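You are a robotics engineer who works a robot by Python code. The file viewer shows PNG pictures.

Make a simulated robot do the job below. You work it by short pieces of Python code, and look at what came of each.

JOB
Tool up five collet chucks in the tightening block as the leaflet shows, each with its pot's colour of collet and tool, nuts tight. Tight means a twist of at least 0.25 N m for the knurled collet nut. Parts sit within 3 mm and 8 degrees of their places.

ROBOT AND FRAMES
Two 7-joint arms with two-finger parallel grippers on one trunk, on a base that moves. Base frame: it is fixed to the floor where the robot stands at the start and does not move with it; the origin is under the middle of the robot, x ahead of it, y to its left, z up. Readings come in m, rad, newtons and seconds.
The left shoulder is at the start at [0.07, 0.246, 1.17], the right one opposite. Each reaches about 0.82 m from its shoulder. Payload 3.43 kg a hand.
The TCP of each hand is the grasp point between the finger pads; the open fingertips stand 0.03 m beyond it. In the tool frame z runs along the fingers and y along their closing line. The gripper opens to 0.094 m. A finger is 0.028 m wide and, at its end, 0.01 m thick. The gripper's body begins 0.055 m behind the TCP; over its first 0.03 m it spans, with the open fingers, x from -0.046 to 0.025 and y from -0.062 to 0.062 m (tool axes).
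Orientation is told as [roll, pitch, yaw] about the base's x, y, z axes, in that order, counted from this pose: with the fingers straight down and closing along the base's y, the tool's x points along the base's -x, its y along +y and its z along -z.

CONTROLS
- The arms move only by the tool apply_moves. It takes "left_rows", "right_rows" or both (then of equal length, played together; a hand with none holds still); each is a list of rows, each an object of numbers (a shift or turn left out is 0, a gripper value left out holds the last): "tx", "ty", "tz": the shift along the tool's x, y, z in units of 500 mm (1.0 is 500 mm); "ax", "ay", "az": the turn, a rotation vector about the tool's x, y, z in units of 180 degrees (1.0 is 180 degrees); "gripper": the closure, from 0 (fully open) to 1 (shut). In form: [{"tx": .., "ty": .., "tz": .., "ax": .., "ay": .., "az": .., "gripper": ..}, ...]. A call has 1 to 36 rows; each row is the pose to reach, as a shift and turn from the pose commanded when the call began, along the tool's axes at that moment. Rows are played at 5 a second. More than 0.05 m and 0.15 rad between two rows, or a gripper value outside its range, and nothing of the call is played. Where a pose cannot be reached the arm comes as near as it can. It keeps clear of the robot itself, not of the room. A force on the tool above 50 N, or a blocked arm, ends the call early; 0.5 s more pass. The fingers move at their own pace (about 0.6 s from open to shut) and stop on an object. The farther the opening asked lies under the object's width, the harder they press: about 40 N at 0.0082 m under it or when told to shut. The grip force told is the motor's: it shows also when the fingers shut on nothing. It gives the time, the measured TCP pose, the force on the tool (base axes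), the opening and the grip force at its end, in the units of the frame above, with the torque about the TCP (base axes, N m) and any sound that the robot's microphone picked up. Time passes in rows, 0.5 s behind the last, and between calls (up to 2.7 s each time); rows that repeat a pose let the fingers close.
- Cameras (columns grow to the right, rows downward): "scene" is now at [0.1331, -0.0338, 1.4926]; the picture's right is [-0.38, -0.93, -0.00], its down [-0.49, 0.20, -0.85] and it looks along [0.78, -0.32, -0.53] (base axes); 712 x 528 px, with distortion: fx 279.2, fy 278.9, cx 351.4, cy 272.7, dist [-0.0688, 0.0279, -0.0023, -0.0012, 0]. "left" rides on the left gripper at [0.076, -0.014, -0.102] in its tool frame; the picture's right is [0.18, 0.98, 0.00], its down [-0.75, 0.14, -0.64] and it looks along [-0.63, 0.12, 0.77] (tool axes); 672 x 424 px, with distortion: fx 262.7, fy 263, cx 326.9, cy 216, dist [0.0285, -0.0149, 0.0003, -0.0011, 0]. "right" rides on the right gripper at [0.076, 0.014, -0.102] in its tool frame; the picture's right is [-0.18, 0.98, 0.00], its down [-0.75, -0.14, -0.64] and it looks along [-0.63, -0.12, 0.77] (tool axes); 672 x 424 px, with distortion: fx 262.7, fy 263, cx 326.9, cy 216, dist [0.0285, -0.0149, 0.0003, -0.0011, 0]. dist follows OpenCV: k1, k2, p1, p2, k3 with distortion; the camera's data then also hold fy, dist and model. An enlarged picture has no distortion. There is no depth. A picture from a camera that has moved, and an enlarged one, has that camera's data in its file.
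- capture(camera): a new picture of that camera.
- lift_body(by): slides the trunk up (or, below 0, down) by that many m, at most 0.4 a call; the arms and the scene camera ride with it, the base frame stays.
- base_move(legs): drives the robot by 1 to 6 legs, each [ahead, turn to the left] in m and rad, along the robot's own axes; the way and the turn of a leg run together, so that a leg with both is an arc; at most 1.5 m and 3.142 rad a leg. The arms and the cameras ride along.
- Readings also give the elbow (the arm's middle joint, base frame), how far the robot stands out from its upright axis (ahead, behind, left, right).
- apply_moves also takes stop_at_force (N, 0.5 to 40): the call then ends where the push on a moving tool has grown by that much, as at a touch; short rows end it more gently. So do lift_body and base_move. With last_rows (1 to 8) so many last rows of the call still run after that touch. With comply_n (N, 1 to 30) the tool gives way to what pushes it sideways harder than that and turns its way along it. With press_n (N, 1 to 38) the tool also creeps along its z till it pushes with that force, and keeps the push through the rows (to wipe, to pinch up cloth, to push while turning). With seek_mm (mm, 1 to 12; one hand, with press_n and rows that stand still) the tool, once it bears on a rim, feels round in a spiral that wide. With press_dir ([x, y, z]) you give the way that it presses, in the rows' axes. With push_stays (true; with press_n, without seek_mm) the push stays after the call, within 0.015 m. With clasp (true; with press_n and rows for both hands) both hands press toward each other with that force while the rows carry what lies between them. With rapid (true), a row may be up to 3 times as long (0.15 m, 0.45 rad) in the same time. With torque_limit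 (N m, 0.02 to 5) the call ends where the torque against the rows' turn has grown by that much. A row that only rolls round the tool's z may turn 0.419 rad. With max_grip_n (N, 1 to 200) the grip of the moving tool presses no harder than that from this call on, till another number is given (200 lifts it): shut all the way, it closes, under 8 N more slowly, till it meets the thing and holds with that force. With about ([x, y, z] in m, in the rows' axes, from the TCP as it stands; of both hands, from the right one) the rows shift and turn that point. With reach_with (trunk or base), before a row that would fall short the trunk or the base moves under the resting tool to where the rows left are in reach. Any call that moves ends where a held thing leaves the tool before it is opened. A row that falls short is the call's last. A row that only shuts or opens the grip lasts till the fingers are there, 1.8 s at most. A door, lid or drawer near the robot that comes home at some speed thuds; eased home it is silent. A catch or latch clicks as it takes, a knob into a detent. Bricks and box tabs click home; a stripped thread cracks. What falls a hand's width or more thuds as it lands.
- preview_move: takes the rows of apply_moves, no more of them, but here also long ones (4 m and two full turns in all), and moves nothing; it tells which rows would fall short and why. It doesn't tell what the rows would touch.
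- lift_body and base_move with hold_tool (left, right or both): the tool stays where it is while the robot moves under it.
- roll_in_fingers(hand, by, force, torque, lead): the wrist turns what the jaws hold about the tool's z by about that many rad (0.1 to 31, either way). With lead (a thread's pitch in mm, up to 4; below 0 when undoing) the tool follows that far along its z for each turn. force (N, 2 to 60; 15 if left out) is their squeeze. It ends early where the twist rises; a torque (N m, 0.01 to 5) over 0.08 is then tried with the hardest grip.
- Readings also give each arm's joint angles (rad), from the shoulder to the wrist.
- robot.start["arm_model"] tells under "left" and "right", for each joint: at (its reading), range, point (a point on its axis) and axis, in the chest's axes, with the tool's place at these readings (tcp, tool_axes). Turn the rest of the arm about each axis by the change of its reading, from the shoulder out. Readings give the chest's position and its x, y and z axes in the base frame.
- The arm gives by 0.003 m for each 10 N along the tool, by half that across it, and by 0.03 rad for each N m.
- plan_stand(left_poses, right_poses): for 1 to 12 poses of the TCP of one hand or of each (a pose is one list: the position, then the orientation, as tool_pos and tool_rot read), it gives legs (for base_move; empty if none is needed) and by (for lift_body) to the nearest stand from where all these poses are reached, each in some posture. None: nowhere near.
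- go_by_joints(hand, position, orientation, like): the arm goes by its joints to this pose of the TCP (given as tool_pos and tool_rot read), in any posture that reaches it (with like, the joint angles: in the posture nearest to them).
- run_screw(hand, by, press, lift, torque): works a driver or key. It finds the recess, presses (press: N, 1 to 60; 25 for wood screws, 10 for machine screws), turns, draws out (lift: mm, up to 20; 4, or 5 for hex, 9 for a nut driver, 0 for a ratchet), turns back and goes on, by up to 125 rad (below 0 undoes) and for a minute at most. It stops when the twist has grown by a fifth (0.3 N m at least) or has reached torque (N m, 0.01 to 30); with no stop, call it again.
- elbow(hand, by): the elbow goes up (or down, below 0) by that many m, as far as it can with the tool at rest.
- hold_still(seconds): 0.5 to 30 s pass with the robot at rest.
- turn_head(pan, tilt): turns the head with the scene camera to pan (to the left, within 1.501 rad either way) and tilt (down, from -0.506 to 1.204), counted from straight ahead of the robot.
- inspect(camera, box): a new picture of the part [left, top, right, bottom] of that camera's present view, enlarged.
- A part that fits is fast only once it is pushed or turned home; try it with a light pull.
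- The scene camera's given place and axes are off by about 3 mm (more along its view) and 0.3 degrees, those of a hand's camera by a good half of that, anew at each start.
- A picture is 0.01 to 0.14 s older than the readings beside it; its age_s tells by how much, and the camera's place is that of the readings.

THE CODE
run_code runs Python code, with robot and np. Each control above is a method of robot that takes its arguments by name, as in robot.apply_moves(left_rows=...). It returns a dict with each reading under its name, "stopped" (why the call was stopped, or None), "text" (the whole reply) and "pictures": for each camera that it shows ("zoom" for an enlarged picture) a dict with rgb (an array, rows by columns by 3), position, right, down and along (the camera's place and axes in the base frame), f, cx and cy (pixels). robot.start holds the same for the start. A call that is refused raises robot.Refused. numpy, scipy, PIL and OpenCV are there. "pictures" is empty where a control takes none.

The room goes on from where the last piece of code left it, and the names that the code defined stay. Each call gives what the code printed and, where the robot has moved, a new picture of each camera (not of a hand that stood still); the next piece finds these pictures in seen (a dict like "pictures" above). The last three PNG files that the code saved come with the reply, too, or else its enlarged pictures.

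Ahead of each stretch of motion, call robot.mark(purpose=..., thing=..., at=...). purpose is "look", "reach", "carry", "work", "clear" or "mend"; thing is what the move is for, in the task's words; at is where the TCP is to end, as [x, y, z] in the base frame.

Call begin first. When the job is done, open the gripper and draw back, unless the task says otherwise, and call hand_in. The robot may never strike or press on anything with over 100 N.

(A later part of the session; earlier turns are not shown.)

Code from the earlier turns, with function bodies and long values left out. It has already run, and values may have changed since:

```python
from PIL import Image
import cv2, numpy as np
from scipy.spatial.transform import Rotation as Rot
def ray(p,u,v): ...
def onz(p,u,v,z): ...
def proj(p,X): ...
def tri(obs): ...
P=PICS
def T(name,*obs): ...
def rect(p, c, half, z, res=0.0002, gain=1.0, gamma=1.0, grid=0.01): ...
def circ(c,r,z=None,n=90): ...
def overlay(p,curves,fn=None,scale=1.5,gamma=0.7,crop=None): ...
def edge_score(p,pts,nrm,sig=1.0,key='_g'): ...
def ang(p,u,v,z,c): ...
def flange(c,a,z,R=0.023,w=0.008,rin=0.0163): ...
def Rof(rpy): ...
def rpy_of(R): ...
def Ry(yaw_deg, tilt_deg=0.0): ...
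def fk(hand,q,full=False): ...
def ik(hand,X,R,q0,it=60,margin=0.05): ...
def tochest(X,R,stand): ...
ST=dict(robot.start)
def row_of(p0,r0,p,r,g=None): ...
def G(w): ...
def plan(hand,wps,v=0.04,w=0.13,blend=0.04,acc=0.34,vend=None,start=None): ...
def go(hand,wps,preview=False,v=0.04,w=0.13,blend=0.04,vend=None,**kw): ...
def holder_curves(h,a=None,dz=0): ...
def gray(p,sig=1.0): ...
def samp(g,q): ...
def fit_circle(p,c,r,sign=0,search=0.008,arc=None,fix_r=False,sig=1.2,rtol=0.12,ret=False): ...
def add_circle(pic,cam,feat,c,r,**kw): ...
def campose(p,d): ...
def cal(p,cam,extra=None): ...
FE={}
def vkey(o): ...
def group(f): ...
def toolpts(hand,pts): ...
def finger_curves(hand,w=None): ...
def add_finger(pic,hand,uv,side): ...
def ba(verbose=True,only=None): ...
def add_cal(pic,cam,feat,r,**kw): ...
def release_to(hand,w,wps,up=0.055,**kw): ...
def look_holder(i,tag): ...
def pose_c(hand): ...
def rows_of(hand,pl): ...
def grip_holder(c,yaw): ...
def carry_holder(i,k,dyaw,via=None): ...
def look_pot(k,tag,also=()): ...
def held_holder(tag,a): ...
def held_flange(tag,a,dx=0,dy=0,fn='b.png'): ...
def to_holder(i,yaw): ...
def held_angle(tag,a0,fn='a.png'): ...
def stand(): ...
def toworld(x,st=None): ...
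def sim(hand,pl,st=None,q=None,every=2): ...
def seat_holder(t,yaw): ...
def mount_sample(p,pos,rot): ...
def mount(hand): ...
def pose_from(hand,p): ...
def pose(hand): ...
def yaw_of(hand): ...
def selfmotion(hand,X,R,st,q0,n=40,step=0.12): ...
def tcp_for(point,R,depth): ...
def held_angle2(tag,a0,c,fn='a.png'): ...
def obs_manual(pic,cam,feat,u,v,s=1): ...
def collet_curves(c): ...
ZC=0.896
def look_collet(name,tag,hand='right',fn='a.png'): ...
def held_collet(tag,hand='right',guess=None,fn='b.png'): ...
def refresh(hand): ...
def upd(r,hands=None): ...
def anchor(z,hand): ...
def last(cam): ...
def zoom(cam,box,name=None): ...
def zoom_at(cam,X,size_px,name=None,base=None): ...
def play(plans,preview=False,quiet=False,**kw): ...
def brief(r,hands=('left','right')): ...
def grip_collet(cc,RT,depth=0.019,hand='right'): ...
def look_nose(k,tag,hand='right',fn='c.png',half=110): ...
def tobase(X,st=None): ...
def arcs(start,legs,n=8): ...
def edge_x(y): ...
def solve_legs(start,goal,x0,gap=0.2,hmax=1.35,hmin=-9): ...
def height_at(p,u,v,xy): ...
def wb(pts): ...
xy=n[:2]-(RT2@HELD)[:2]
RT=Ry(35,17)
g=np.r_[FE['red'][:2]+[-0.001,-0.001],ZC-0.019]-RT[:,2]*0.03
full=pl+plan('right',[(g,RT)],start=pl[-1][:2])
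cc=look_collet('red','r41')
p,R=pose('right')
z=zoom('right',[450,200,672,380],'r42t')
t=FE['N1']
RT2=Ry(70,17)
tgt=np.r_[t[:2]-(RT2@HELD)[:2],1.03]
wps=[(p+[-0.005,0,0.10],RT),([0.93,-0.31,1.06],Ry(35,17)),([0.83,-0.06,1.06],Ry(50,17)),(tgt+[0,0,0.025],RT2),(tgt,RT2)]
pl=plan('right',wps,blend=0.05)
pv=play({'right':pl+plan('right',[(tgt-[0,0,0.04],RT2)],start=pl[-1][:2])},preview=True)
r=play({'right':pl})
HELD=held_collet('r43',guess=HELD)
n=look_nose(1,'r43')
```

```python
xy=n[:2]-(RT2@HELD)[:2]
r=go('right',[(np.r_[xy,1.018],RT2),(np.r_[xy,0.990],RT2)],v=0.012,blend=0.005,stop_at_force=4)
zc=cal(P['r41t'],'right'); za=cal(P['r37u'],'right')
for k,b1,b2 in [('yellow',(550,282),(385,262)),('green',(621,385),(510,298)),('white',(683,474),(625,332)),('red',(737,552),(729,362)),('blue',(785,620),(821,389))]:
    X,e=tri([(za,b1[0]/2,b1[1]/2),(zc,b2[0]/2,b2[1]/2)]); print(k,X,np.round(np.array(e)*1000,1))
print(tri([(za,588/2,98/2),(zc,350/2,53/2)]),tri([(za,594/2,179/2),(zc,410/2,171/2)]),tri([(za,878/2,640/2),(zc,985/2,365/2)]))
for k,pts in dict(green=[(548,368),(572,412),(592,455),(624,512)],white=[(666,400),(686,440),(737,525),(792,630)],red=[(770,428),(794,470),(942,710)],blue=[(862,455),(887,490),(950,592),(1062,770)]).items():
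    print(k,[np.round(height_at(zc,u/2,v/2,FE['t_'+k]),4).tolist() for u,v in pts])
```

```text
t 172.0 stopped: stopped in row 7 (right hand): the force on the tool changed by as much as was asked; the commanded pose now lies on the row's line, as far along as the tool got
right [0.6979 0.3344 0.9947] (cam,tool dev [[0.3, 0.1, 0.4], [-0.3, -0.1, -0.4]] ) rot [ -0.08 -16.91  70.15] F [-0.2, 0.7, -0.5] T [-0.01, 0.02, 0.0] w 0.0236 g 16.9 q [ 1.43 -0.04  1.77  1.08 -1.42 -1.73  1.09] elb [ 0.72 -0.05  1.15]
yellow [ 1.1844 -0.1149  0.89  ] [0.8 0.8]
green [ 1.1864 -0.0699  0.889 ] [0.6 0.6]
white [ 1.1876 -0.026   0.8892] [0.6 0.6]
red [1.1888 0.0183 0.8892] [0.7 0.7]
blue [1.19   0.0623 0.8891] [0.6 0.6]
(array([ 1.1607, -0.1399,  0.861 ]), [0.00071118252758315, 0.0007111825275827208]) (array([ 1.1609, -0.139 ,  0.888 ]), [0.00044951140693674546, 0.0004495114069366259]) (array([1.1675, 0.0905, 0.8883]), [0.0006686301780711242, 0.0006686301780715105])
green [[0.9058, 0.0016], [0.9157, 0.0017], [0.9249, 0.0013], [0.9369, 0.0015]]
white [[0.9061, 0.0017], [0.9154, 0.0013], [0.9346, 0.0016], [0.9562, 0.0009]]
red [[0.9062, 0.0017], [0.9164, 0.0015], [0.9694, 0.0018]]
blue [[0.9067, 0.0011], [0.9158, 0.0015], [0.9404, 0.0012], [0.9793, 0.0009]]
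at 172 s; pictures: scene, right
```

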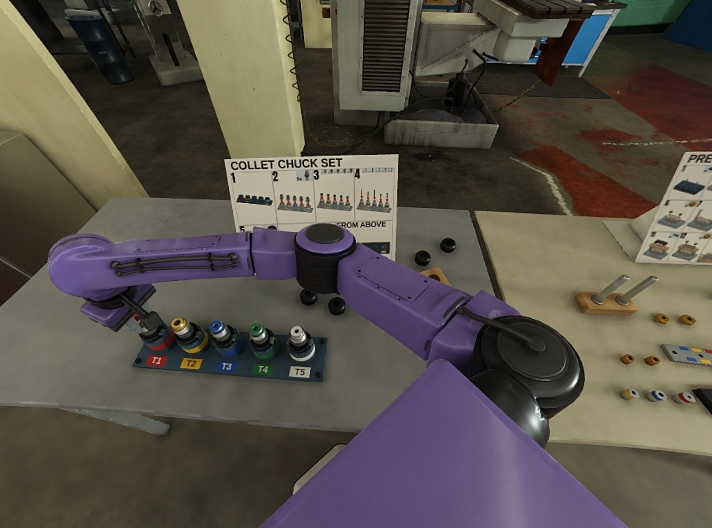

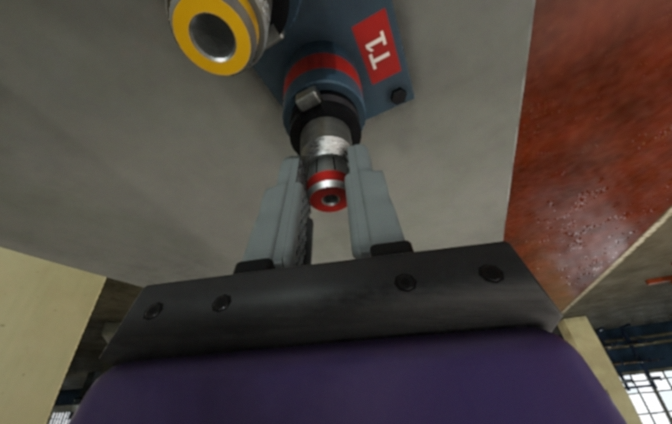

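```python
P['s44']=last('scene'); sc=cal(P['s44'],'scene')
q=np.array(ST['right_joint angles']); x,r_,pts,axs=fk('right',q,True); W=toworld(pts); print(W,toworld(x),pose('right')[0])
def sphere_curve(p,c,r):
    d=np.array(c)-p['position']; d/=np.linalg.norm(d); a=np.cross(d,[0,0,1.]); a/=np.linalg.norm(a); b=np.cross(d,a); t=np.linspace(0,2*np.pi,40)
    return c+r*(np.outer(np.cos(t),a)+np.outer(np.sin(t),b))
cs=[W[1:]]
for i,rr in [(1,0.07),(2,0.055),(3,0.05),(4,0.045),(5,0.05),(6,0.045)]: cs.append((sphere_curve(sc,W[i],rr),(0,255,0)))
cs.append((sphere_curve(sc,(W[4]+W[5])/2,0.04),(255,255,0)))
overlay(sc,cs,'a.png',scale=2,crop=(0,150,640,450))
z=zoom('scene',[30,200,260,370],'s44w'); overlay(cal(z,'scene'),cs,'b.png')
```

```text
[[ 0.4842 -0.2112  1.1787]
 [ 0.5286 -0.2642  1.1787]
 [ 0.5924 -0.2064  1.1668]
 [ 0.7223 -0.0495  1.1451]
 [ 0.7278  0.0612  1.1509]
 [ 0.6799  0.2821  1.1769]
 [ 0.6855  0.2971  1.1243]] [0.6991 0.3339 0.9951] [0.6979 0.3344 0.9947]
at 172 s; pictures: a.png, b.png
```

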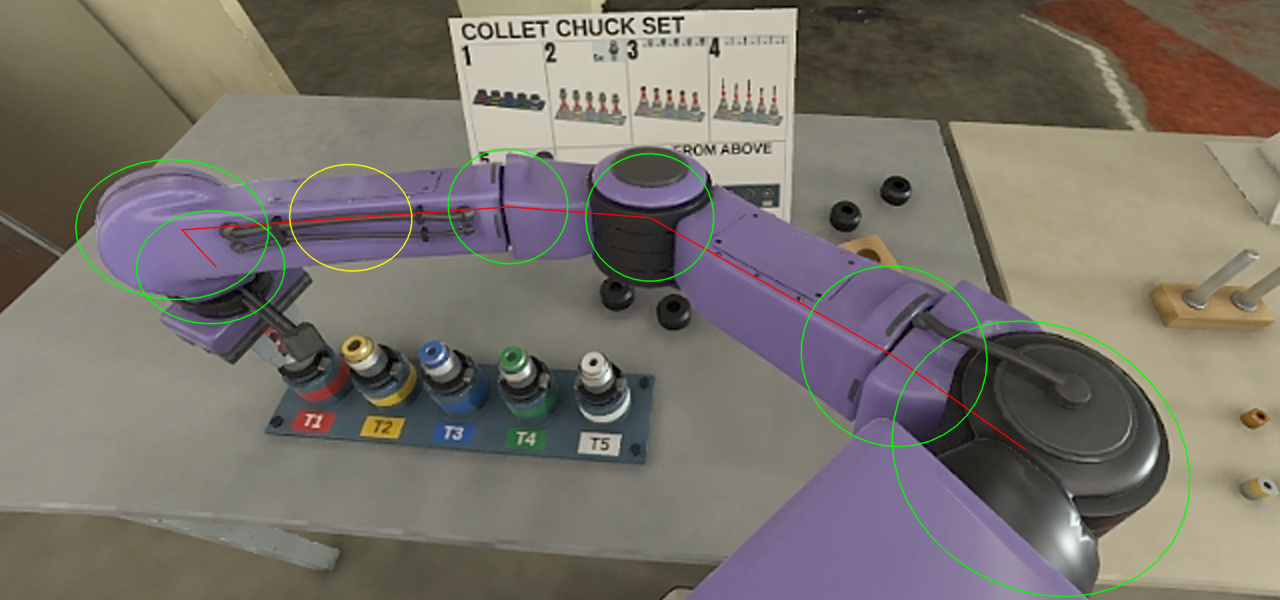

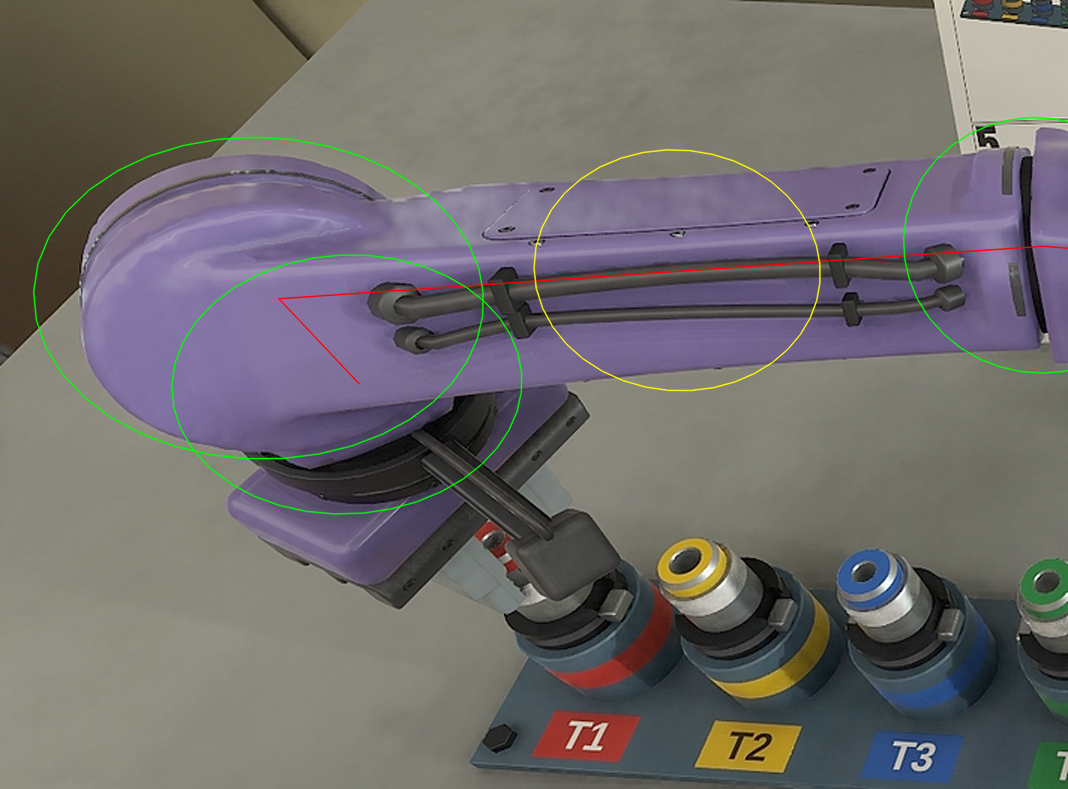

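```python
from scipy.spatial import cKDTree, ConvexHull
BR,BL,TR,TL=map(np.array,[(0.930,-0.215,0.861),(0.904,0.215,0.861),(1.088,-0.210,1.129),(1.062,0.218,1.130)])
def quad(a,b,c,d,res=0.005):
    n=int(max(np.linalg.norm(b-a),np.linalg.norm(c-d))/res)+2; m=int(max(np.linalg.norm(d-a),np.linalg.norm(c-b))/res)+2
    s,t=np.meshgrid(np.linspace(0,1,n),np.linspace(0,1,m)); s=s.ravel()[:,None]; t=t.ravel()[:,None]
    return (1-s)*(1-t)*a+s*(1-t)*b+s*t*c+(1-s)*t*d
LEAF=[quad(BR,BL,TL,TR)]
for f in (0.2,0.8):
    b=BR+f*(BL-BR); t=TR+f*(TL-TR); k=b+[0.185,0.011,0]; LEAF.append(quad(b,k,t,t))
LEAF=np.vstack(LEAF); KLEAF=cKDTree(LEAF)
def box_pts(lo,hi,n):
    g=np.stack(np.meshgrid(*[np.linspace(lo[i],hi[i],n[i]) for i in range(3)]),-1).reshape(-1,3); return g
HAND=np.vstack([box_pts((-0.046,-0.062,-0.10),(0.025,0.062,-0.055),(4,6,3)),box_pts((0.05,-0.012,-0.128),(0.10,0.04,-0.08),(3,3,3)),box_pts((-0.014,-0.03,-0.055),(0.014,0.03,0.03),(2,2,4))])
def arm_spheres(hand,q,st):
    x,r,pts,axs=fk(hand,q,True); W=toworld(pts,st); X=toworld(x,st); R=Rot.from_euler('z',st[2]).as_matrix()@r
    C=[];Rr=[]
    for a,b,r0,r1,n in [(W[1],W[3],0.06,0.052,7),(W[3],W[3],0.06,0.06,1),(W[3],W[4],0.05,0.046,3),(W[4],W[5],0.042,0.04,9),(W[5],W[5],0.052,0.052,1),(W[6],X-R[:,2]*0.1,0.047,0.045,2)]:
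        for t in np.linspace(0,1,n): C.append(a+t*(b-a)); Rr.append(r0+t*(r1-r0))
    Hh=HAND*([1,1,1] if hand=='right' else [1,-1,1])
    return np.vstack([C,Hh@R.T+X]),np.r_[Rr,np.zeros(len(Hh))],W
def clear_leaf(hand,q,st):
    C,Rr,W=arm_spheres(hand,q,st); d=KLEAF.query(C)[0]-Rr; return d.min()
def best_posture(hand,X,R,st,q0,n=16):
    x,r=tochest(X,R,st); q,e=ik(hand,x,r,q0,it=80)
    if e>1e-3: return -1,None
    best=(-1,None)
    for q_,el,m in selfmotion(hand,X,R,st,q,n=n,step=0.2):
        if m>0.08:
            c=clear_leaf(hand,q_,st)
            if c>best[0]: best=(c,q_)
    return best
TIPZ=dict(yellow=0.908,green=0.905,white=0.922,red=0.93,blue=0.938)
def grasp(k,yaw,tilt,roll=0):
    R=Ry(yaw,tilt); return np.r_[FE['t_'+k][:2],TIPZ[k]+0.012]-R[:,2]*0.018,R
import time; t0=time.time()
qup=np.array([2.3,0.5,-0.3,1.0,0.3,-1.2,-0.8])
for st in [(0.40,0.05,0.7,1.26),(0.44,0.05,0.7,1.26),(0.47,0.08,0.7,1.26),(0.42,-0.08,0.9,1.26),(0.44,0.05,0.7,1.18)]:
    S=toworld(np.array([0.07,-0.246,0]),st); print('stand',st,'shoulder',np.round(S,3))
    for k in ['yellow','green','blue']:
        out=[]
        for yaw,tilt in [(90,0),(90,20),(90,40),(70,40),(75,60)]:
            X,R=grasp(k,yaw,tilt); c,q=best_posture('right',X,R,st,qup); out.append('%d/%d: %.3f'%(yaw,tilt,c))
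        print('  ',k,out)
print(time.time()-t0)
```

```text
stand (0.4, 0.05, 0.7, 1.26) shoulder [ 0.612 -0.093  1.26 ]
   yellow ['90/0: 0.020', '90/20: 0.006', '90/40: -0.007', '70/40: 0.003', '75/60: 0.025']
   green ['90/0: 0.019', '90/20: 0.008', '90/40: -0.029', '70/40: -0.027', '75/60: 0.005']
   blue ['90/0: 0.041', '90/20: 0.035', '90/40: 0.009', '70/40: -0.006', '75/60: -0.028']
stand (0.44, 0.05, 0.7, 1.26) shoulder [ 0.652 -0.093  1.26 ]
   yellow ['90/0: 0.027', '90/20: 0.021', '90/40: 0.016', '70/40: 0.006', '75/60: 0.025']
   green ['90/0: 0.033', '90/20: 0.022', '90/40: -0.005', '70/40: -0.022', '75/60: 0.010']
   blue ['90/0: 0.057', '90/20: 0.049', '90/40: 0.025', '70/40: 0.001', '75/60: -0.024']
stand (0.47, 0.08, 0.7, 1.26) shoulder [ 0.682 -0.063  1.26 ]
   yellow ['90/0: 0.027', '90/20: 0.027', '90/40: 0.013', '70/40: -0.001', '75/60: 0.025']
   green ['90/0: 0.038', '90/20: 0.027', '90/40: 0.006', '70/40: -0.016', '75/60: 0.010']
   blue ['90/0: 0.058', '90/20: 0.056', '90/40: 0.033', '70/40: 0.006', '75/60: -0.017']
stand (0.42, -0.08, 0.9, 1.26) shoulder [ 0.656 -0.178  1.26 ]
   yellow ['90/0: 0.027', '90/20: 0.023', '90/40: 0.029', '70/40: 0.010', '75/60: 0.025']
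   green ['90/0: 0.032', '90/20: 0.023', '90/40: 0.003', '70/40: -0.014', '75/60: 0.010']
   blue ['90/0: 0.050', '90/20: 0.046', '90/40: 0.024', '70/40: 0.000', '75/60: -0.024']
stand (0.44, 0.05, 0.7, 1.18) shoulder [ 0.652 -0.093  1.18 ]
   yellow ['90/0: 0.024', '90/20: 0.013', '90/40: 0.022', '70/40: -0.001', '75/60: 0.025']
   green ['90/0: 0.024', '90/20: 0.014', '90/40: -0.010', '70/40: -0.028', '75/60: 0.010']
   blue ['90/0: 0.047', '90/20: 0.040', '90/40: 0.017', '70/40: -0.006', '75/60: -0.027']
8.573691129684448
at 172 s; pictures: none, as the robot has not moved
```

```python
st=stand(); th=np.degrees(st[2])
ltgt=toworld(np.array([0.22,0.58,0]),(st[0],st[1],st[2],1.05)); LR=Ry(th-112,38)
lmid=toworld(np.array([0.33,0.55,0]),(st[0],st[1],st[2],1.12))
pll=plan('left',[(lmid,Ry(th-56,19)),(ltgt,LR)],w=0.14,blend=0.05)
q=sim('left',pll,every=4)
pv=play({'left':pll},preview=True)
rt=np.array([0.86,-0.03,1.17]); RR=Ry(95,0)
plr=release_to('right',0.042,[(rt,RR)],up=0.08,blend=0.05)
q=sim('right',plr,every=4)
pv=play({'left':pll,'right':plr},preview=True)
```

```text
0 [0.317 0.498 1.187] err 0.0001 q [ 2.89  1.47  0.75  1.76 -0.17 -2.74  1.45] elbow [0.054 0.354 1.222]
4 [0.271 0.505 1.156] err 0.0000 q [ 2.67  1.75  1.08  1.84 -0.19 -2.85  1.02] elbow [0.026 0.335 1.149]
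8 [0.217 0.507 1.12 ] err 0.0000 q [ 2.56  1.97  1.24  1.82 -0.17 -2.85  0.33] elbow [0.004 0.301 1.101]
12 [0.162 0.488 1.083] err 0.0000 q [ 2.04  2.    1.49  1.67  0.09 -2.85 -0.32] elbow [-0.028  0.271  1.134]
16 [0.116 0.467 1.052] err 0.0000 q [ 1.51  2.01  1.67  1.58  0.25 -2.85 -0.93] elbow [-0.039  0.261  1.187]
17 [0.113 0.465 1.05 ] err 0.0001 q [ 1.48  2.01  1.68  1.58  0.25 -2.85 -0.97] elbow [-0.038  0.261  1.19 ]
18 rows; every row is in reach
0 [0.698 0.334 0.995] err 0.0000 q [ 1.43 -0.04  1.77  1.07 -1.42 -1.72  1.09] elbow [ 0.722 -0.049  1.145]
4 [0.71  0.306 1.082] err 0.0000 q [ 1.56  0.04  1.85  1.17 -1.21 -1.94  1.16] elbow [ 0.741 -0.065  1.184]
8 [0.773 0.166 1.119] err 0.0000 q [ 1.6   0.49  1.89  1.58 -0.84 -2.2   1.13] elbow [ 0.806 -0.177  1.195]
12 [0.835 0.027 1.155] err 0.0000 q [ 1.7   0.88  1.88  1.75 -0.46 -2.46  0.97] elbow [ 0.816 -0.291  1.214]
15 [ 0.86 -0.03  1.17] err 0.0001 q [ 1.78  1.02  1.83  1.76 -0.3  -2.61  0.91] elbow [ 0.808 -0.332  1.222]
18 rows; every row is in reach
at 172 s; pictures: scene
```

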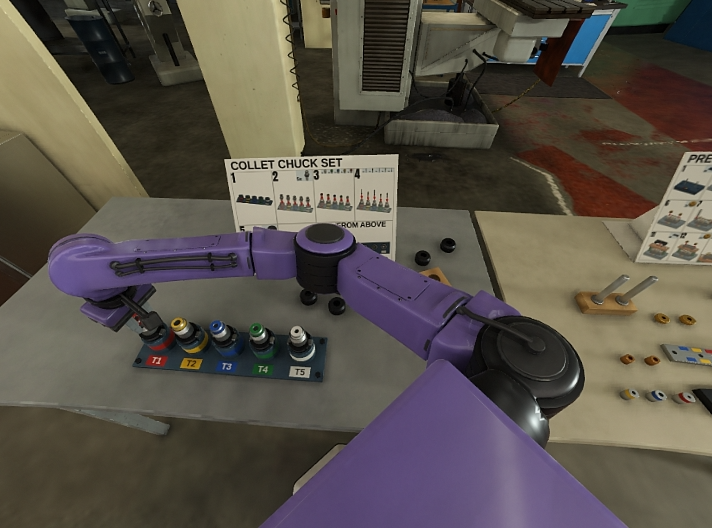

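```python
robot.mark(purpose='clear',thing='red collet',at=list(rt))
r=play({'left':pll,'right':plr})
P['l45']=last('left')
z=zoom_at('scene',FE['N1'],90,'s45')
z=zoom('left',[150,0,520,260],'l45z'); st=stand()
cs=[]
for x_,col in [(-0.27,(255,0,0)),(-0.1,(0,255,0)),(0,(0,255,255)),(0.125,(255,255,0))]:
    cs.append((wb([[x_,0.125,0.3],[x_,0.125,0.86],[x_,-0.125,0.86]]),col))
overlay(cal(z,'left'),cs,'a.png',gamma=0.5)
Image.fromarray(P['s45']['rgb']).save('b.png')
```

```text
t 176.2 stopped: None
left [0.1124 0.4644 1.0506] (cam,tool dev [[-0.8, -0.1, 0.5], [0.6, -0.4, -0.2]] ) rot [  0.07 -37.66 -72.02] F [-1.0, 1.3, 0.3] T [-0.02, 0.01, -0.02] w 0.0941 g 0.0 q [ 1.52  2.01  1.65  1.58  0.26 -2.88 -0.94] elb [-0.04  0.26  1.19]
right [ 0.8609 -0.0332  1.1703] (cam,tool dev [[-0.6, -0.7, -0.4], [0.6, 0.7, 0.4]] ) rot [-0.23 -0.18 94.79] F [-0.9, -0.1, 0.4] T [0.05, -0.01, 0.0] w 0.0417 g 0.1 q [ 1.85  1.04  1.74  1.77 -0.34 -2.52  0.83] elb [ 0.81 -0.34  1.23]
at 176 s; pictures: scene, right, left, a.png, b.png
```

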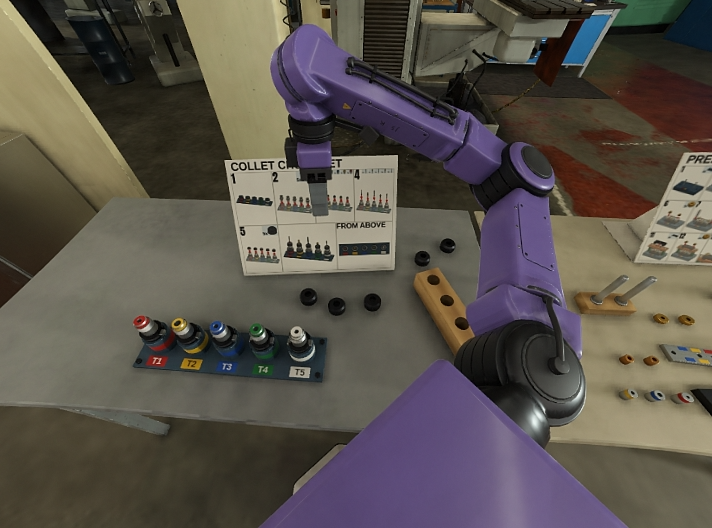

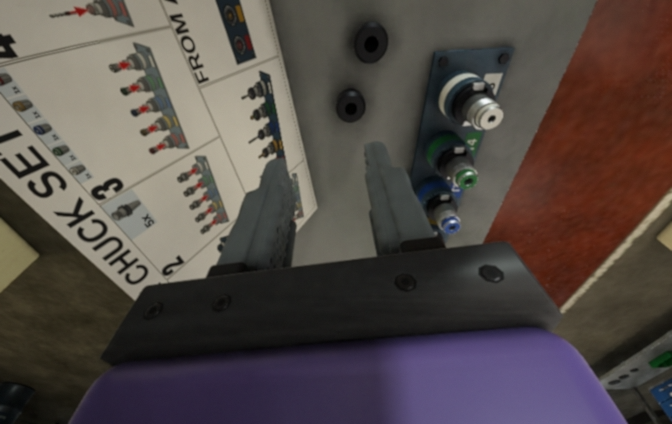

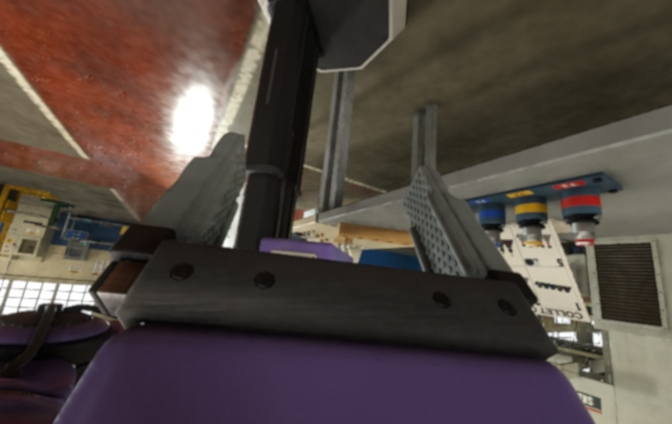

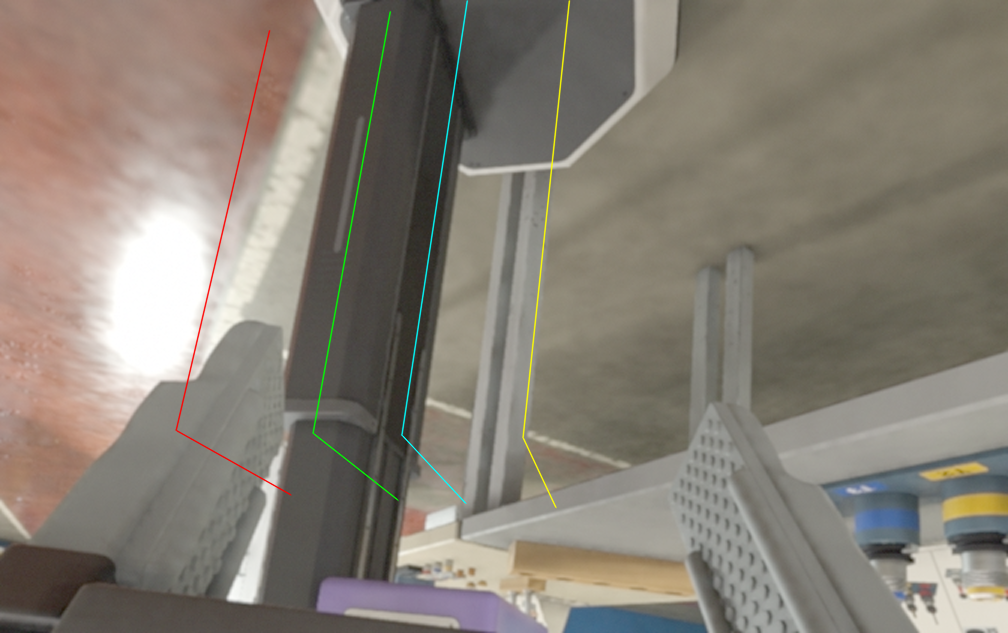

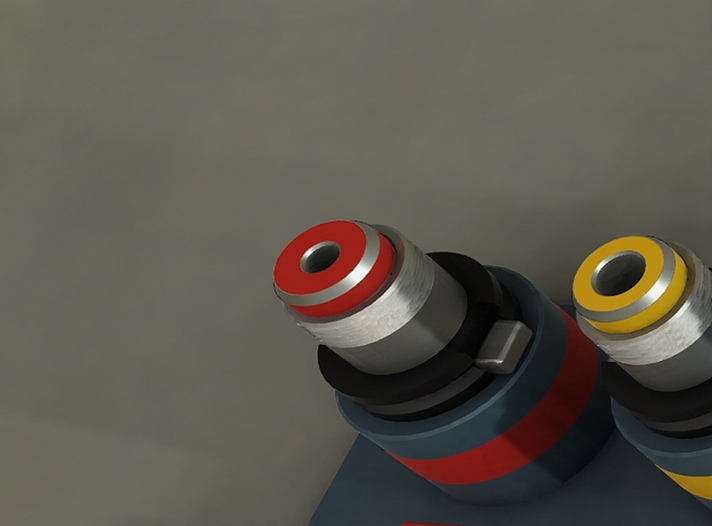

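```python
zl=cal(P['l45z'],'left'); st=stand()
def on_rel_y(p,u,v,yrel):
    o,d=ray(p,u,v); ob=tobase(o); db=Rot.from_euler('z',-st[2]).apply(d); return ob+db*(yrel-ob[1])/db[1]
print('chest bottom',on_rel_y(zl,325/1.5,578/1.5,0.15),on_rel_y(zl,495/1.5,592/1.5,0.15))
print('col',on_rel_y(zl,375/1.5,430/1.5,0.11),on_rel_y(zl,418/1.5,470/1.5,-0.11),on_rel_y(zl,285/1.5,410/1.5,0.11))
print('base',[tobase(onz(zl,u/1.5,v/1.5,0.2)) for u,v in [(467,175),(570,167),(640,100),(675,65)]])
s=cal(last('scene'),'scene'); print('edge',onz(s,100,408,0.861),onz(s,340,431,0.861),edge_x(0.4),edge_x(-0.05))
r40=cal(P['r40'],'right'); print('edge',onz(r40,0,136,0.861),onz(r40,430,192,0.861),onz(r40,620,218,0.861))
TIPZ=dict(yellow=0.908,green=0.905,white=0.922,red=0.93,blue=0.938)
stF=(0.447,-0.025,0.6,1.26); print(toworld(np.array([0.07,-0.246,0]),stF))
KN=dict(red=1,yellow=2,blue=3,green=4,white=5)
for k in ['blue','red','yellow','green','white']:
    out=[]
    for yaw,tilt in [(90,0),(135,0),(180,0),(180,6)]:
        X,R=grasp(k,yaw,tilt); c,q=best_posture('right',X,R,stF,qup); out.append('%d/%d: %.3f %s'%(yaw,tilt,c,np.round(q,2) if q is not None else None))
    print(k,*out,sep='\n    ')
```

```text
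chest bottom [-0.0438  0.15    1.015 ] [0.1208 0.15   1.0149]
col [-0.0366  0.11    0.8499] [-0.0692 -0.11    0.8204] [-0.1475  0.11    0.8284]
base [array([-0.1137, -0.2572,  0.2   ]), array([ 0.0757, -0.2589,  0.2   ]), array([ 0.1966, -0.137 ,  0.2   ]), array([ 0.2462, -0.0846,  0.2   ])]
edge [0.5562 0.4284 0.861 ] [ 0.5228 -0.0717  0.861 ] 0.5596771 0.5325421
edge [0.5562 0.4196 0.861 ] [ 0.5305 -0.0881  0.861 ] [ 0.5084 -0.4581  0.861 ]
[ 0.6437 -0.1885  1.26  ]
blue
    90/0: 0.042 [ 1.75  0.22  0.12  0.65  0.19 -1.3  -0.72]
    135/0: 0.042 [ 1.75  0.23  0.15  0.65  0.15 -1.31 -1.5 ]
    180/0: 0.042 [ 1.75  0.24  0.17  0.65  0.13 -1.31 -2.27]
    180/6: -1.000 None
red
    90/0: 0.042 [ 1.84  0.3   0.07  0.84  0.15 -1.17 -0.82]
    135/0: 0.042 [ 1.84  0.32  0.11  0.84  0.09 -1.18 -1.58]
    180/0: 0.042 [ 1.84  0.33  0.14  0.84  0.06 -1.18 -2.35]
    180/6: 0.039 [ 1.71  0.28  0.06  0.59  0.34 -1.44 -2.37]
yellow
    90/0: 0.027 [ 1.94  0.34 -0.3   1.11  0.48 -0.97 -1.29]
    135/0: 0.014 [ 1.98  0.56  0.    1.11 -0.03 -0.98 -1.82]
    180/0: 0.029 [ 1.97  0.46 -0.14  1.11  0.2  -0.96 -2.72]
    180/6: 0.036 [ 1.88  0.46 -0.12  0.94  0.32 -1.19 -2.69]
green
    90/0: 0.027 [ 1.92  0.45  0.    1.03  0.07 -1.01 -0.99]
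    135/0: 0.027 [ 1.92  0.41 -0.05  1.03  0.15 -1.   -1.82]
    180/0: 0.027 [ 1.92  0.44 -0.01  1.03  0.1  -1.   -2.58]
    180/6: 0.031 [ 1.82  0.44  0.02  0.85  0.23 -1.23 -2.55]
white
    90/0: 0.038 [ 1.9   0.37  0.03  0.97  0.11 -1.08 -0.91]
    135/0: 0.038 [ 1.9   0.39  0.08  0.97  0.05 -1.09 -1.66]
    180/0: 0.038 [ 1.9   0.35  0.01  0.97  0.14 -1.08 -2.5 ]
    180/6: 0.040 [ 1.79  0.36  0.03  0.77  0.28 -1.32 -2.46]
at 176 s; pictures: none, as the robot has not moved
```

```python
print(ST['trunk travel left (down, up)'])
robot.mark(purpose='reach',thing='blue tool',at=[1.0,0.013,1.245])
r=upd(robot.lift_body(by=0.075)); brief(r,('right',)); print(r['chest position'])
r=upd(robot.base_move(legs=[[0.166,-0.098]])); brief(r); print(r['robot x, y, heading'],r['chest position'])
for q_,el,m in selfmotion('right',*pose('right'),stand(),np.array(ST['right_joint angles']),n=20,step=0.2)[::2]: print(np.round(q_,2),np.round(el,2),round(m,2))
```

```text
[-0.759, 0.081]
t 177.5 stopped: None
right [ 0.8596 -0.0334  1.2452] (cam,tool dev [[0.1, -0.5, -0.3], [-0.1, 0.5, 0.3]] ) rot [-0.19 -0.2  94.74] F [0.1, 0.4, 0.8] T [-0.04, 0.01, -0.02] w 0.0417 g 0.1 q [ 1.87  1.04  1.73  1.77 -0.33 -2.52  0.83] elb [ 0.81 -0.34  1.31]
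[0.3173, -0.1217, 1.2509]
t 179.7 stopped: None
left [0.3026 0.5809 1.1253] (cam,tool dev [[0.6, 0.5, 0.2], [-0.6, -0.5, -0.2]] ) rot [  0.1  -37.76 -78.01] F [0.6, 0.0, -1.1] T [0.01, 0.01, -0.03] w 0.0941 g 0.1 q [ 1.48  2.01  1.69  1.58  0.26 -2.86 -0.96] elb [0.13 0.39 1.26]
right [0.9963 0.011  1.2457] (cam,tool dev [[-0.6, -0.2, -0.1], [0.6, 0.2, 0.1]] ) rot [-0.1   0.01 88.95] F [-0.1, 0.2, -0.2] T [-0.01, -0.03, -0.02] w 0.0417 g 0.1 q [ 1.87  1.03  1.73  1.76 -0.32 -2.53  0.84] elb [ 0.91 -0.28  1.31]
[0.4518, -0.0225, 0.596] [0.447, -0.0222, 1.2527]
[ 2.56  0.92  0.86  1.76  1.47 -4.31  2.18] [ 0.87 -0.3   1.4 ] -1.44
[ 2.37  0.99  1.11  1.76  1.29 -4.15  2.16] [ 0.88 -0.3   1.37] -1.29
[ 2.17  1.03  1.35  1.76  1.11 -4.01  2.1 ] [ 0.9  -0.3   1.35] -1.14
[ 1.98  1.04  1.59  1.76  0.92 -3.85  2.03] [ 0.91 -0.29  1.32] -0.99
[ 1.8   1.03  1.81  1.76  0.72 -3.69  1.92] [ 0.91 -0.28  1.3 ] -0.83
[ 1.66  1.    1.99  1.76  0.5  -3.5   1.77] [ 0.92 -0.28  1.28] -0.64
[ 1.57  0.98  2.09  1.76  0.26 -3.29  1.58] [ 0.92 -0.27  1.27] -0.43
[ 1.56  0.97  2.11  1.76  0.03 -3.07  1.36] [ 0.92 -0.27  1.27] -0.2
[ 1.63  0.99  2.02  1.76 -0.16 -2.83  1.13] [ 0.92 -0.27  1.28] 0.03
[ 1.77  1.02  1.84  1.76 -0.29 -2.62  0.92] [ 0.91 -0.28  1.3 ] 0.24
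[ 1.97  1.04  1.61  1.76 -0.36 -2.44  0.76] [ 0.91 -0.29  1.32] 0.43
[ 2.18  1.03  1.35  1.76 -0.39 -2.27  0.61] [ 0.9  -0.3   1.35] 0.59
[ 2.39  0.99  1.09  1.76 -0.39 -2.12  0.47] [ 0.88 -0.3   1.38] 0.58
[ 2.58  0.91  0.83  1.76 -0.36 -1.96  0.32] [ 0.86 -0.3   1.41] 0.38
[ 2.75  0.78  0.59  1.76 -0.3  -1.79  0.16] [ 0.84 -0.29  1.44] 0.22
[ 2.86  0.61  0.38  1.76 -0.19 -1.64 -0.03] [ 0.81 -0.26  1.48] 0.1
[ 2.93  0.42  0.21  1.76 -0.03 -1.51 -0.24] [ 0.78 -0.23  1.51] 0.04
[ 2.96  0.21  0.05  1.76  0.18 -1.43 -0.45] [ 0.74 -0.19  1.53] 0.01
[ 2.95  0.01 -0.09  1.76  0.41 -1.41 -0.65] [ 0.71 -0.14  1.53] 0.01
[ 2.92 -0.19 -0.24  1.76  0.67 -1.44 -0.83] [ 0.69 -0.1   1.53] 0.05
at 180 s; pictures: scene, right, left
```

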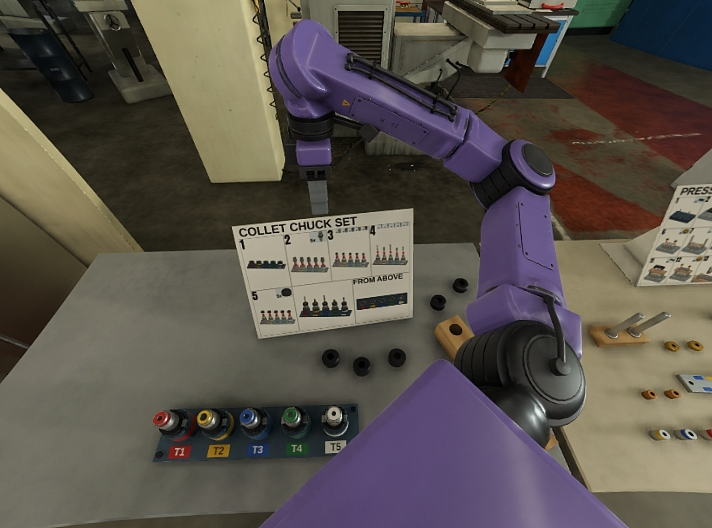

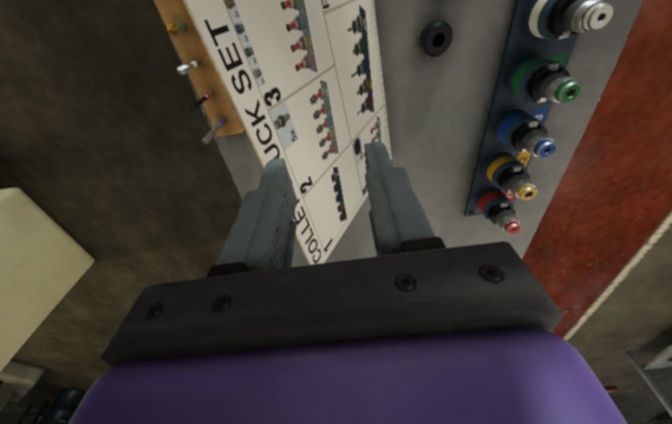

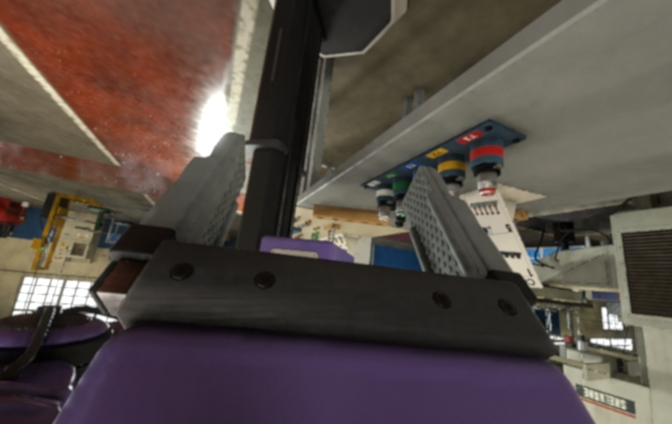

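```python
P['r46']=last('right'); P['s46']=last('scene'); r46=cal(P['r46'],'right'); s46=cal(P['s46'],'scene')
print('TL',tri([(r46,314,263),(s46,232.5,224.5),(cal(P['s33'],'scene'),224,160.5)]))
print('TR',tri([(s46,413.5,208.5),(cal(P['s33'],'scene'),398,155),(cal(P['sc3'],'scene'),435,114.5),(cal(P['sc2'],'scene'),383,139.5)]))
cs=[np.array([BR,BL,TL,TR,BR])]+[(np.array([FE['t_'+k],FE['t_'+k]+[0,0,0.09]]),(0,255,0)) for k in KN]
z=zoom('right',[130,0,400,270],'r46z'); overlay(cal(z,'right'),[np.linspace(TL,TR,10),np.linspace(TL,BL,10)]+cs[1:],'a.png')
overlay(s46,[np.vstack([np.linspace(a,b,8) for a,b in [(BR,BL),(BL,TL),(TL,TR),(TR,BR)]])],'b.png',scale=3,crop=(200,190,450,350))
def simc(hand,pl,st=None,q=None,every=3,show=True):
    q=np.array(ST[hand+'_joint angles']) if q is None else q; st=stand() if st is None else st; cm=9
    for i,(X,R,g) in enumerate(pl):
        q,e=ik(hand,*tochest(X,R,st),q,margin=0.01); c=clear_leaf(hand,q,st); cm=min(cm,c)
        if show and(i%every==0 or i==len(pl)-1): print(i,np.round(X,3),'err %.4f'%e,'q',np.round(q,2),'elbow',np.round(toworld(fk(hand,q,True)[2][3],st),3),'clear %.3f'%c)
    print('min clear %.3f'%cm); return q
X,RT=grasp('blue',88,0)
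wps=[(np.r_[X[:2],1.235],RT,G(0.032)),(X+[0,0,0.07],RT),(X,RT)]
pl=plan('right',wps,blend=0.05)
for q0 in ([2.93,0.42,0.21,1.76,-0.03,-1.51,-0.24],[2.86,0.61,0.38,1.76,-0.19,-1.64,-0.03],[2.58,0.91,0.83,1.76,-0.36,-1.96,0.32]): q=simc('right',pl,q=np.array(q0),every=4)
```

```text
TL (array([1.0581, 0.2121, 1.1212]), [0.011371420721092465, 0.006836052040814225, 0.005905693041543827])
TR (array([ 1.0776, -0.2062,  1.1279]), [0.0008056849515219292, 0.0010283443157735462, 0.0006805711475648578, 0.00228417109939695])
0 [1.003 0.013 1.245] err 0.0001 q [ 2.91  0.42  0.21  1.74 -0.03 -1.52 -0.24] elbow [ 0.78  -0.228  1.506] clear 0.095
4 [1.124 0.045 1.239] err 0.0001 q [ 2.47  0.35  0.28  1.11  0.07 -1.71 -0.34] elbow [ 0.854 -0.155  1.45 ] clear 0.082
8 [1.191 0.062 1.136] err 0.0001 q [ 2.06  0.3   0.3   0.71  0.09 -1.67 -0.48] elbow [ 0.901 -0.104  1.36 ] clear 0.083
12 [1.191 0.062 0.993] err 0.0000 q [ 1.83  0.29  0.29  0.71 -0.   -1.35 -0.6 ] elbow [ 0.915 -0.094  1.296] clear 0.060
14 [1.191 0.062 0.968] err 0.0001 q [ 1.76  0.29  0.29  0.67 -0.01 -1.32 -0.62] elbow [ 0.916 -0.09   1.278] clear 0.042
min clear 0.042
0 [1.003 0.013 1.245] err 0.0001 q [ 2.84  0.61  0.39  1.74 -0.19 -1.64 -0.04] elbow [ 0.812 -0.26   1.478] clear 0.095
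4 [1.124 0.045 1.239] err 0.0001 q [ 2.42  0.46  0.47  1.11 -0.09 -1.78 -0.22] elbow [ 0.869 -0.175  1.435] clear 0.082
8 [1.191 0.062 1.136] err 0.0001 q [ 2.03  0.37  0.5   0.71 -0.09 -1.71 -0.4 ] elbow [ 0.907 -0.117  1.352] clear 0.083
12 [1.191 0.062 0.993] err 0.0000 q [ 1.8   0.36  0.48  0.71 -0.2  -1.39 -0.53] elbow [ 0.92  -0.107  1.289] clear 0.060
14 [1.191 0.062 0.968] err 0.0001 q [ 1.73  0.35  0.48  0.67 -0.2  -1.36 -0.55] elbow [ 0.921 -0.102  1.272] clear 0.040
min clear 0.040
0 [1.003 0.013 1.245] err 0.0001 q [ 2.57  0.89  0.83  1.74 -0.37 -1.96  0.31] elbow [ 0.865 -0.292  1.409] clear 0.095
4 [1.124 0.045 1.239] err 0.0001 q [ 2.26  0.64  0.9   1.11 -0.35 -1.99  0.01] elbow [ 0.897 -0.201  1.394] clear 0.082
8 [1.191 0.062 1.136] err 0.0001 q [ 1.93  0.48  0.91  0.71 -0.42 -1.83 -0.25] elbow [ 0.919 -0.135  1.329] clear 0.083
12 [1.191 0.062 0.993] err 0.0000 q [ 1.69  0.48  0.89  0.71 -0.57 -1.51 -0.39] elbow [ 0.928 -0.129  1.267] clear 0.052
14 [1.191 0.062 0.968] err 0.0001 q [ 1.64  0.46  0.89  0.67 -0.58 -1.47 -0.42] elbow [ 0.927 -0.123  1.252] clear 0.032
min clear 0.032
at 180 s; pictures: a.png, b.png
```

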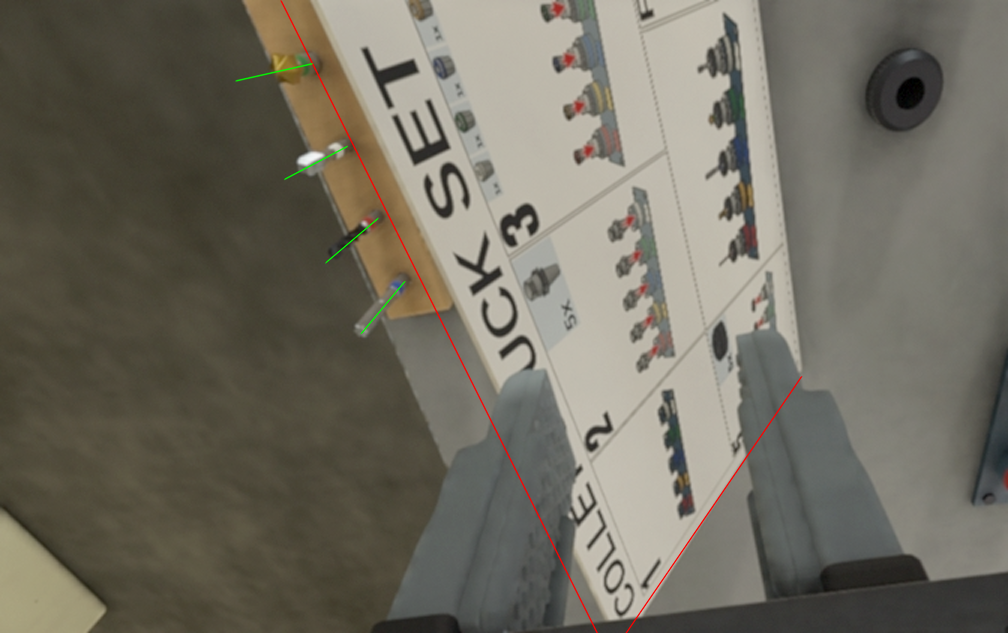

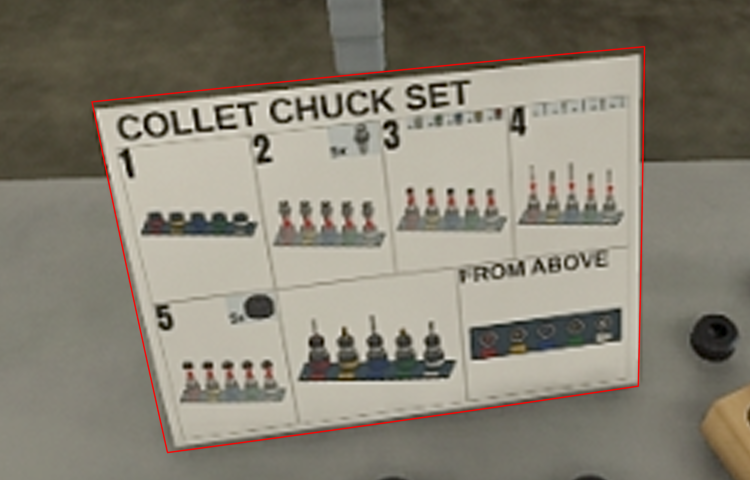

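```python
r=upd(robot.elbow(hand='right',by=0.17)); brief(r,('right',))
X,RT=grasp('blue',88,0)
wps=[(np.r_[X[:2],1.235],RT,G(0.032)),(np.r_[X[:2],1.027],RT)]
pl=plan('right',wps,blend=0.05)
q=simc('right',pl+plan('right',[(X,RT)],start=pl[-1][:2]),every=6)
pv=play({'right':pl+plan('right',[(X,RT)],start=pl[-1][:2])},preview=True); assert 'every row is in reach' in pv['text']
assert ST['right_elbow'][2]>1.42
robot.mark(purpose='reach',thing='blue tool',at=list(X))
r=play({'right':pl})
print('clear',clear_leaf('right',np.array(ST['right_joint angles']),stand()))
def tool_curves(c,ztop,r=0.004,axis=np.array([0,0,1.]),zs=(0.889,0.906,0.915)):
    cs=[(np.array([[c[0],c[1],0.889],[c[0],c[1],ztop]]),(0,255,0))]
    return cs+[circ(c,r,z_) for z_ in list(zs)+[ztop]]
P['r47']=last('right'); z=zoom_at('right',np.r_[FE['t_blue'][:2],0.94],150,'r47z',P['r47'])
overlay(cal(z,'right'),tool_curves(FE['t_blue'],0.979),'a.png')
```

```text
t 181.7 stopped: None
right [0.9966 0.0119 1.2465] (cam,tool dev [[-0.0, -0.1, -0.2], [0.0, 0.1, 0.2]] ) rot [ 0.    0.   88.97] F [0.0, -0.4, 0.3] T [-0.01, 0.01, 0.02] w 0.0417 g 0.1 q [ 2.85  0.63  0.4   1.76 -0.2  -1.66 -0.01] elb [ 0.81 -0.26  1.48]
0 [1.004 0.014 1.246] err 0.0001 q [ 2.83  0.62  0.41  1.73 -0.2  -1.66 -0.02] elbow [ 0.815 -0.261  1.475] clear 0.095
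6 [1.189 0.062 1.203] err 0.0000 q [ 2.07  0.33  0.55  0.57 -0.   -1.94 -0.32] elbow [ 0.901 -0.109  1.363] clear 0.096
12 [1.191 0.062 1.027] err 0.0001 q [ 1.87  0.38  0.49  0.75 -0.21 -1.45 -0.49] elbow [ 0.919 -0.113  1.308] clear 0.055
17 [1.191 0.062 0.968] err 0.0000 q [ 1.73  0.36  0.5   0.68 -0.22 -1.36 -0.55] elbow [ 0.922 -0.104  1.272] clear 0.040
min clear 0.040
18 rows; every row is in reach
t 184.8 stopped: None
right [1.1917 0.061  1.0268] (cam,tool dev [[0.3, -0.9, 0.6], [0.2, 0.4, -0.7]] ) rot [-0.14 -0.09 87.92] F [-0.1, 0.3, -0.1] T [-0.02, 0.01, 0.01] w 0.0319 g 0.0 q [ 1.89  0.38  0.47  0.77 -0.19 -1.44 -0.5 ] elb [ 0.92 -0.11  1.31]
clear 0.055386023841139824
at 185 s; pictures: scene, right, a.png
```

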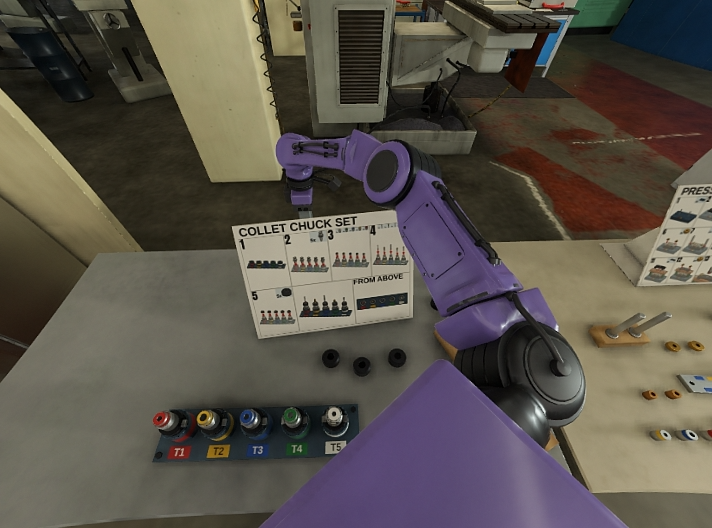

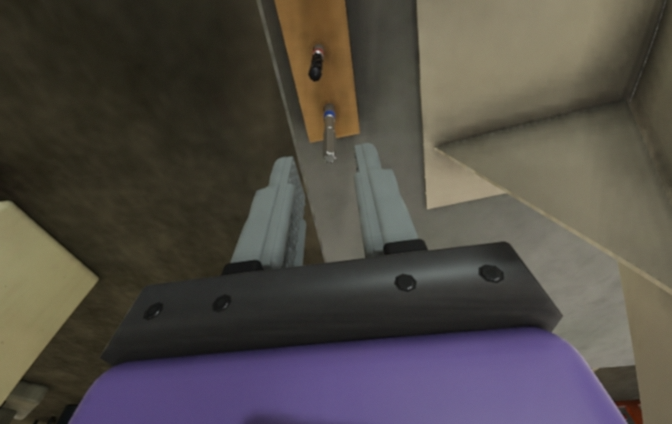

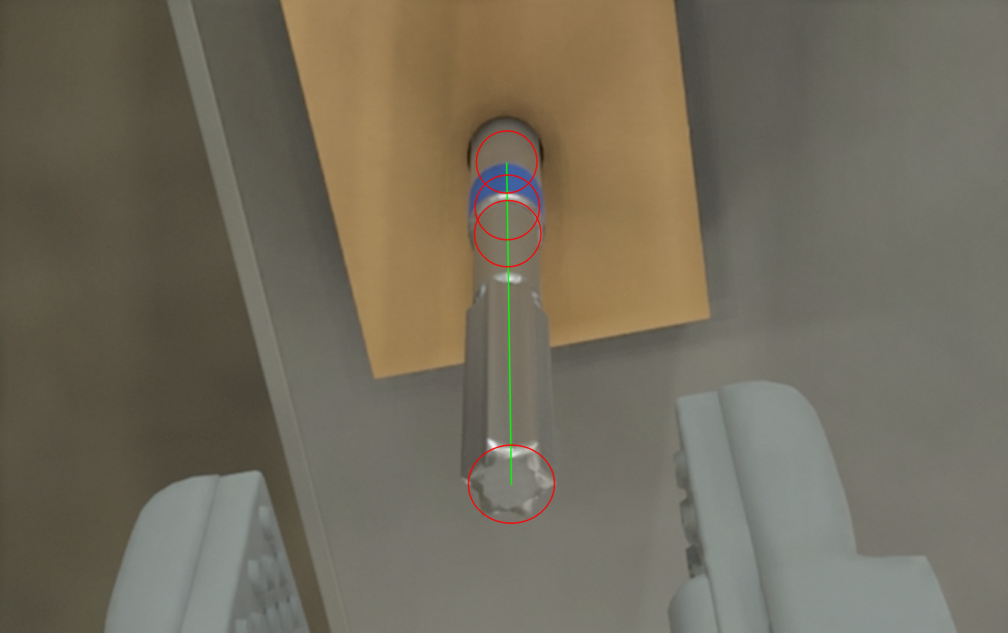

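```python
zc=cal(P['r47z'],'right'); top=onz(zc,507/1.5,481/1.5,0.979); base=onz(zc,506/1.5,153/1.5,0.889); print(top,base,FE['t_blue'])
z=zoom_at('right',np.r_[FE['t_red'][:2],0.93],112,'r47red',P['r47']); overlay(cal(z,'right'),tool_curves(FE['t_red'],0.969),'b.png',scale=1)
c=(0.75*top+0.25*base); X=np.r_[c[:2],0.968]
pl=plan('right',[(np.r_[X[:2],1.01],RT,G(0.026)),(X,RT,G(0.018))],v=0.025,blend=0.008)+[(X,RT,G(0.012)),(X,RT,1.0)]
r=play({'right':pl},max_grip_n=35)
P['r48']=last('right'); z=zoom_at('right',np.r_[FE['t_blue'][:2],0.93],150,'r48z',P['r48'])
overlay(cal(z,'right'),tool_curves(c,0.979),'a.png')
```

```text
[1.191  0.0617 0.979 ] [1.1905 0.061  0.889 ] [1.1907 0.0621 0.89  ]
t 187.3 stopped: None
right [1.1911 0.0619 0.9669] (cam,tool dev [[0.2, 0.2, -0.1], [0.0, 0.3, -1.3]] ) rot [ 0.04  0.08 88.03] F [-0.7, 0.8, 0.2] T [-0.01, -0.02, 0.03] w 0.008 g 32.1 q [ 1.74  0.35  0.47  0.69 -0.2  -1.35 -0.55] elb [ 0.92 -0.1   1.28]
at 187 s; pictures: scene, right, b.png, a.png
```

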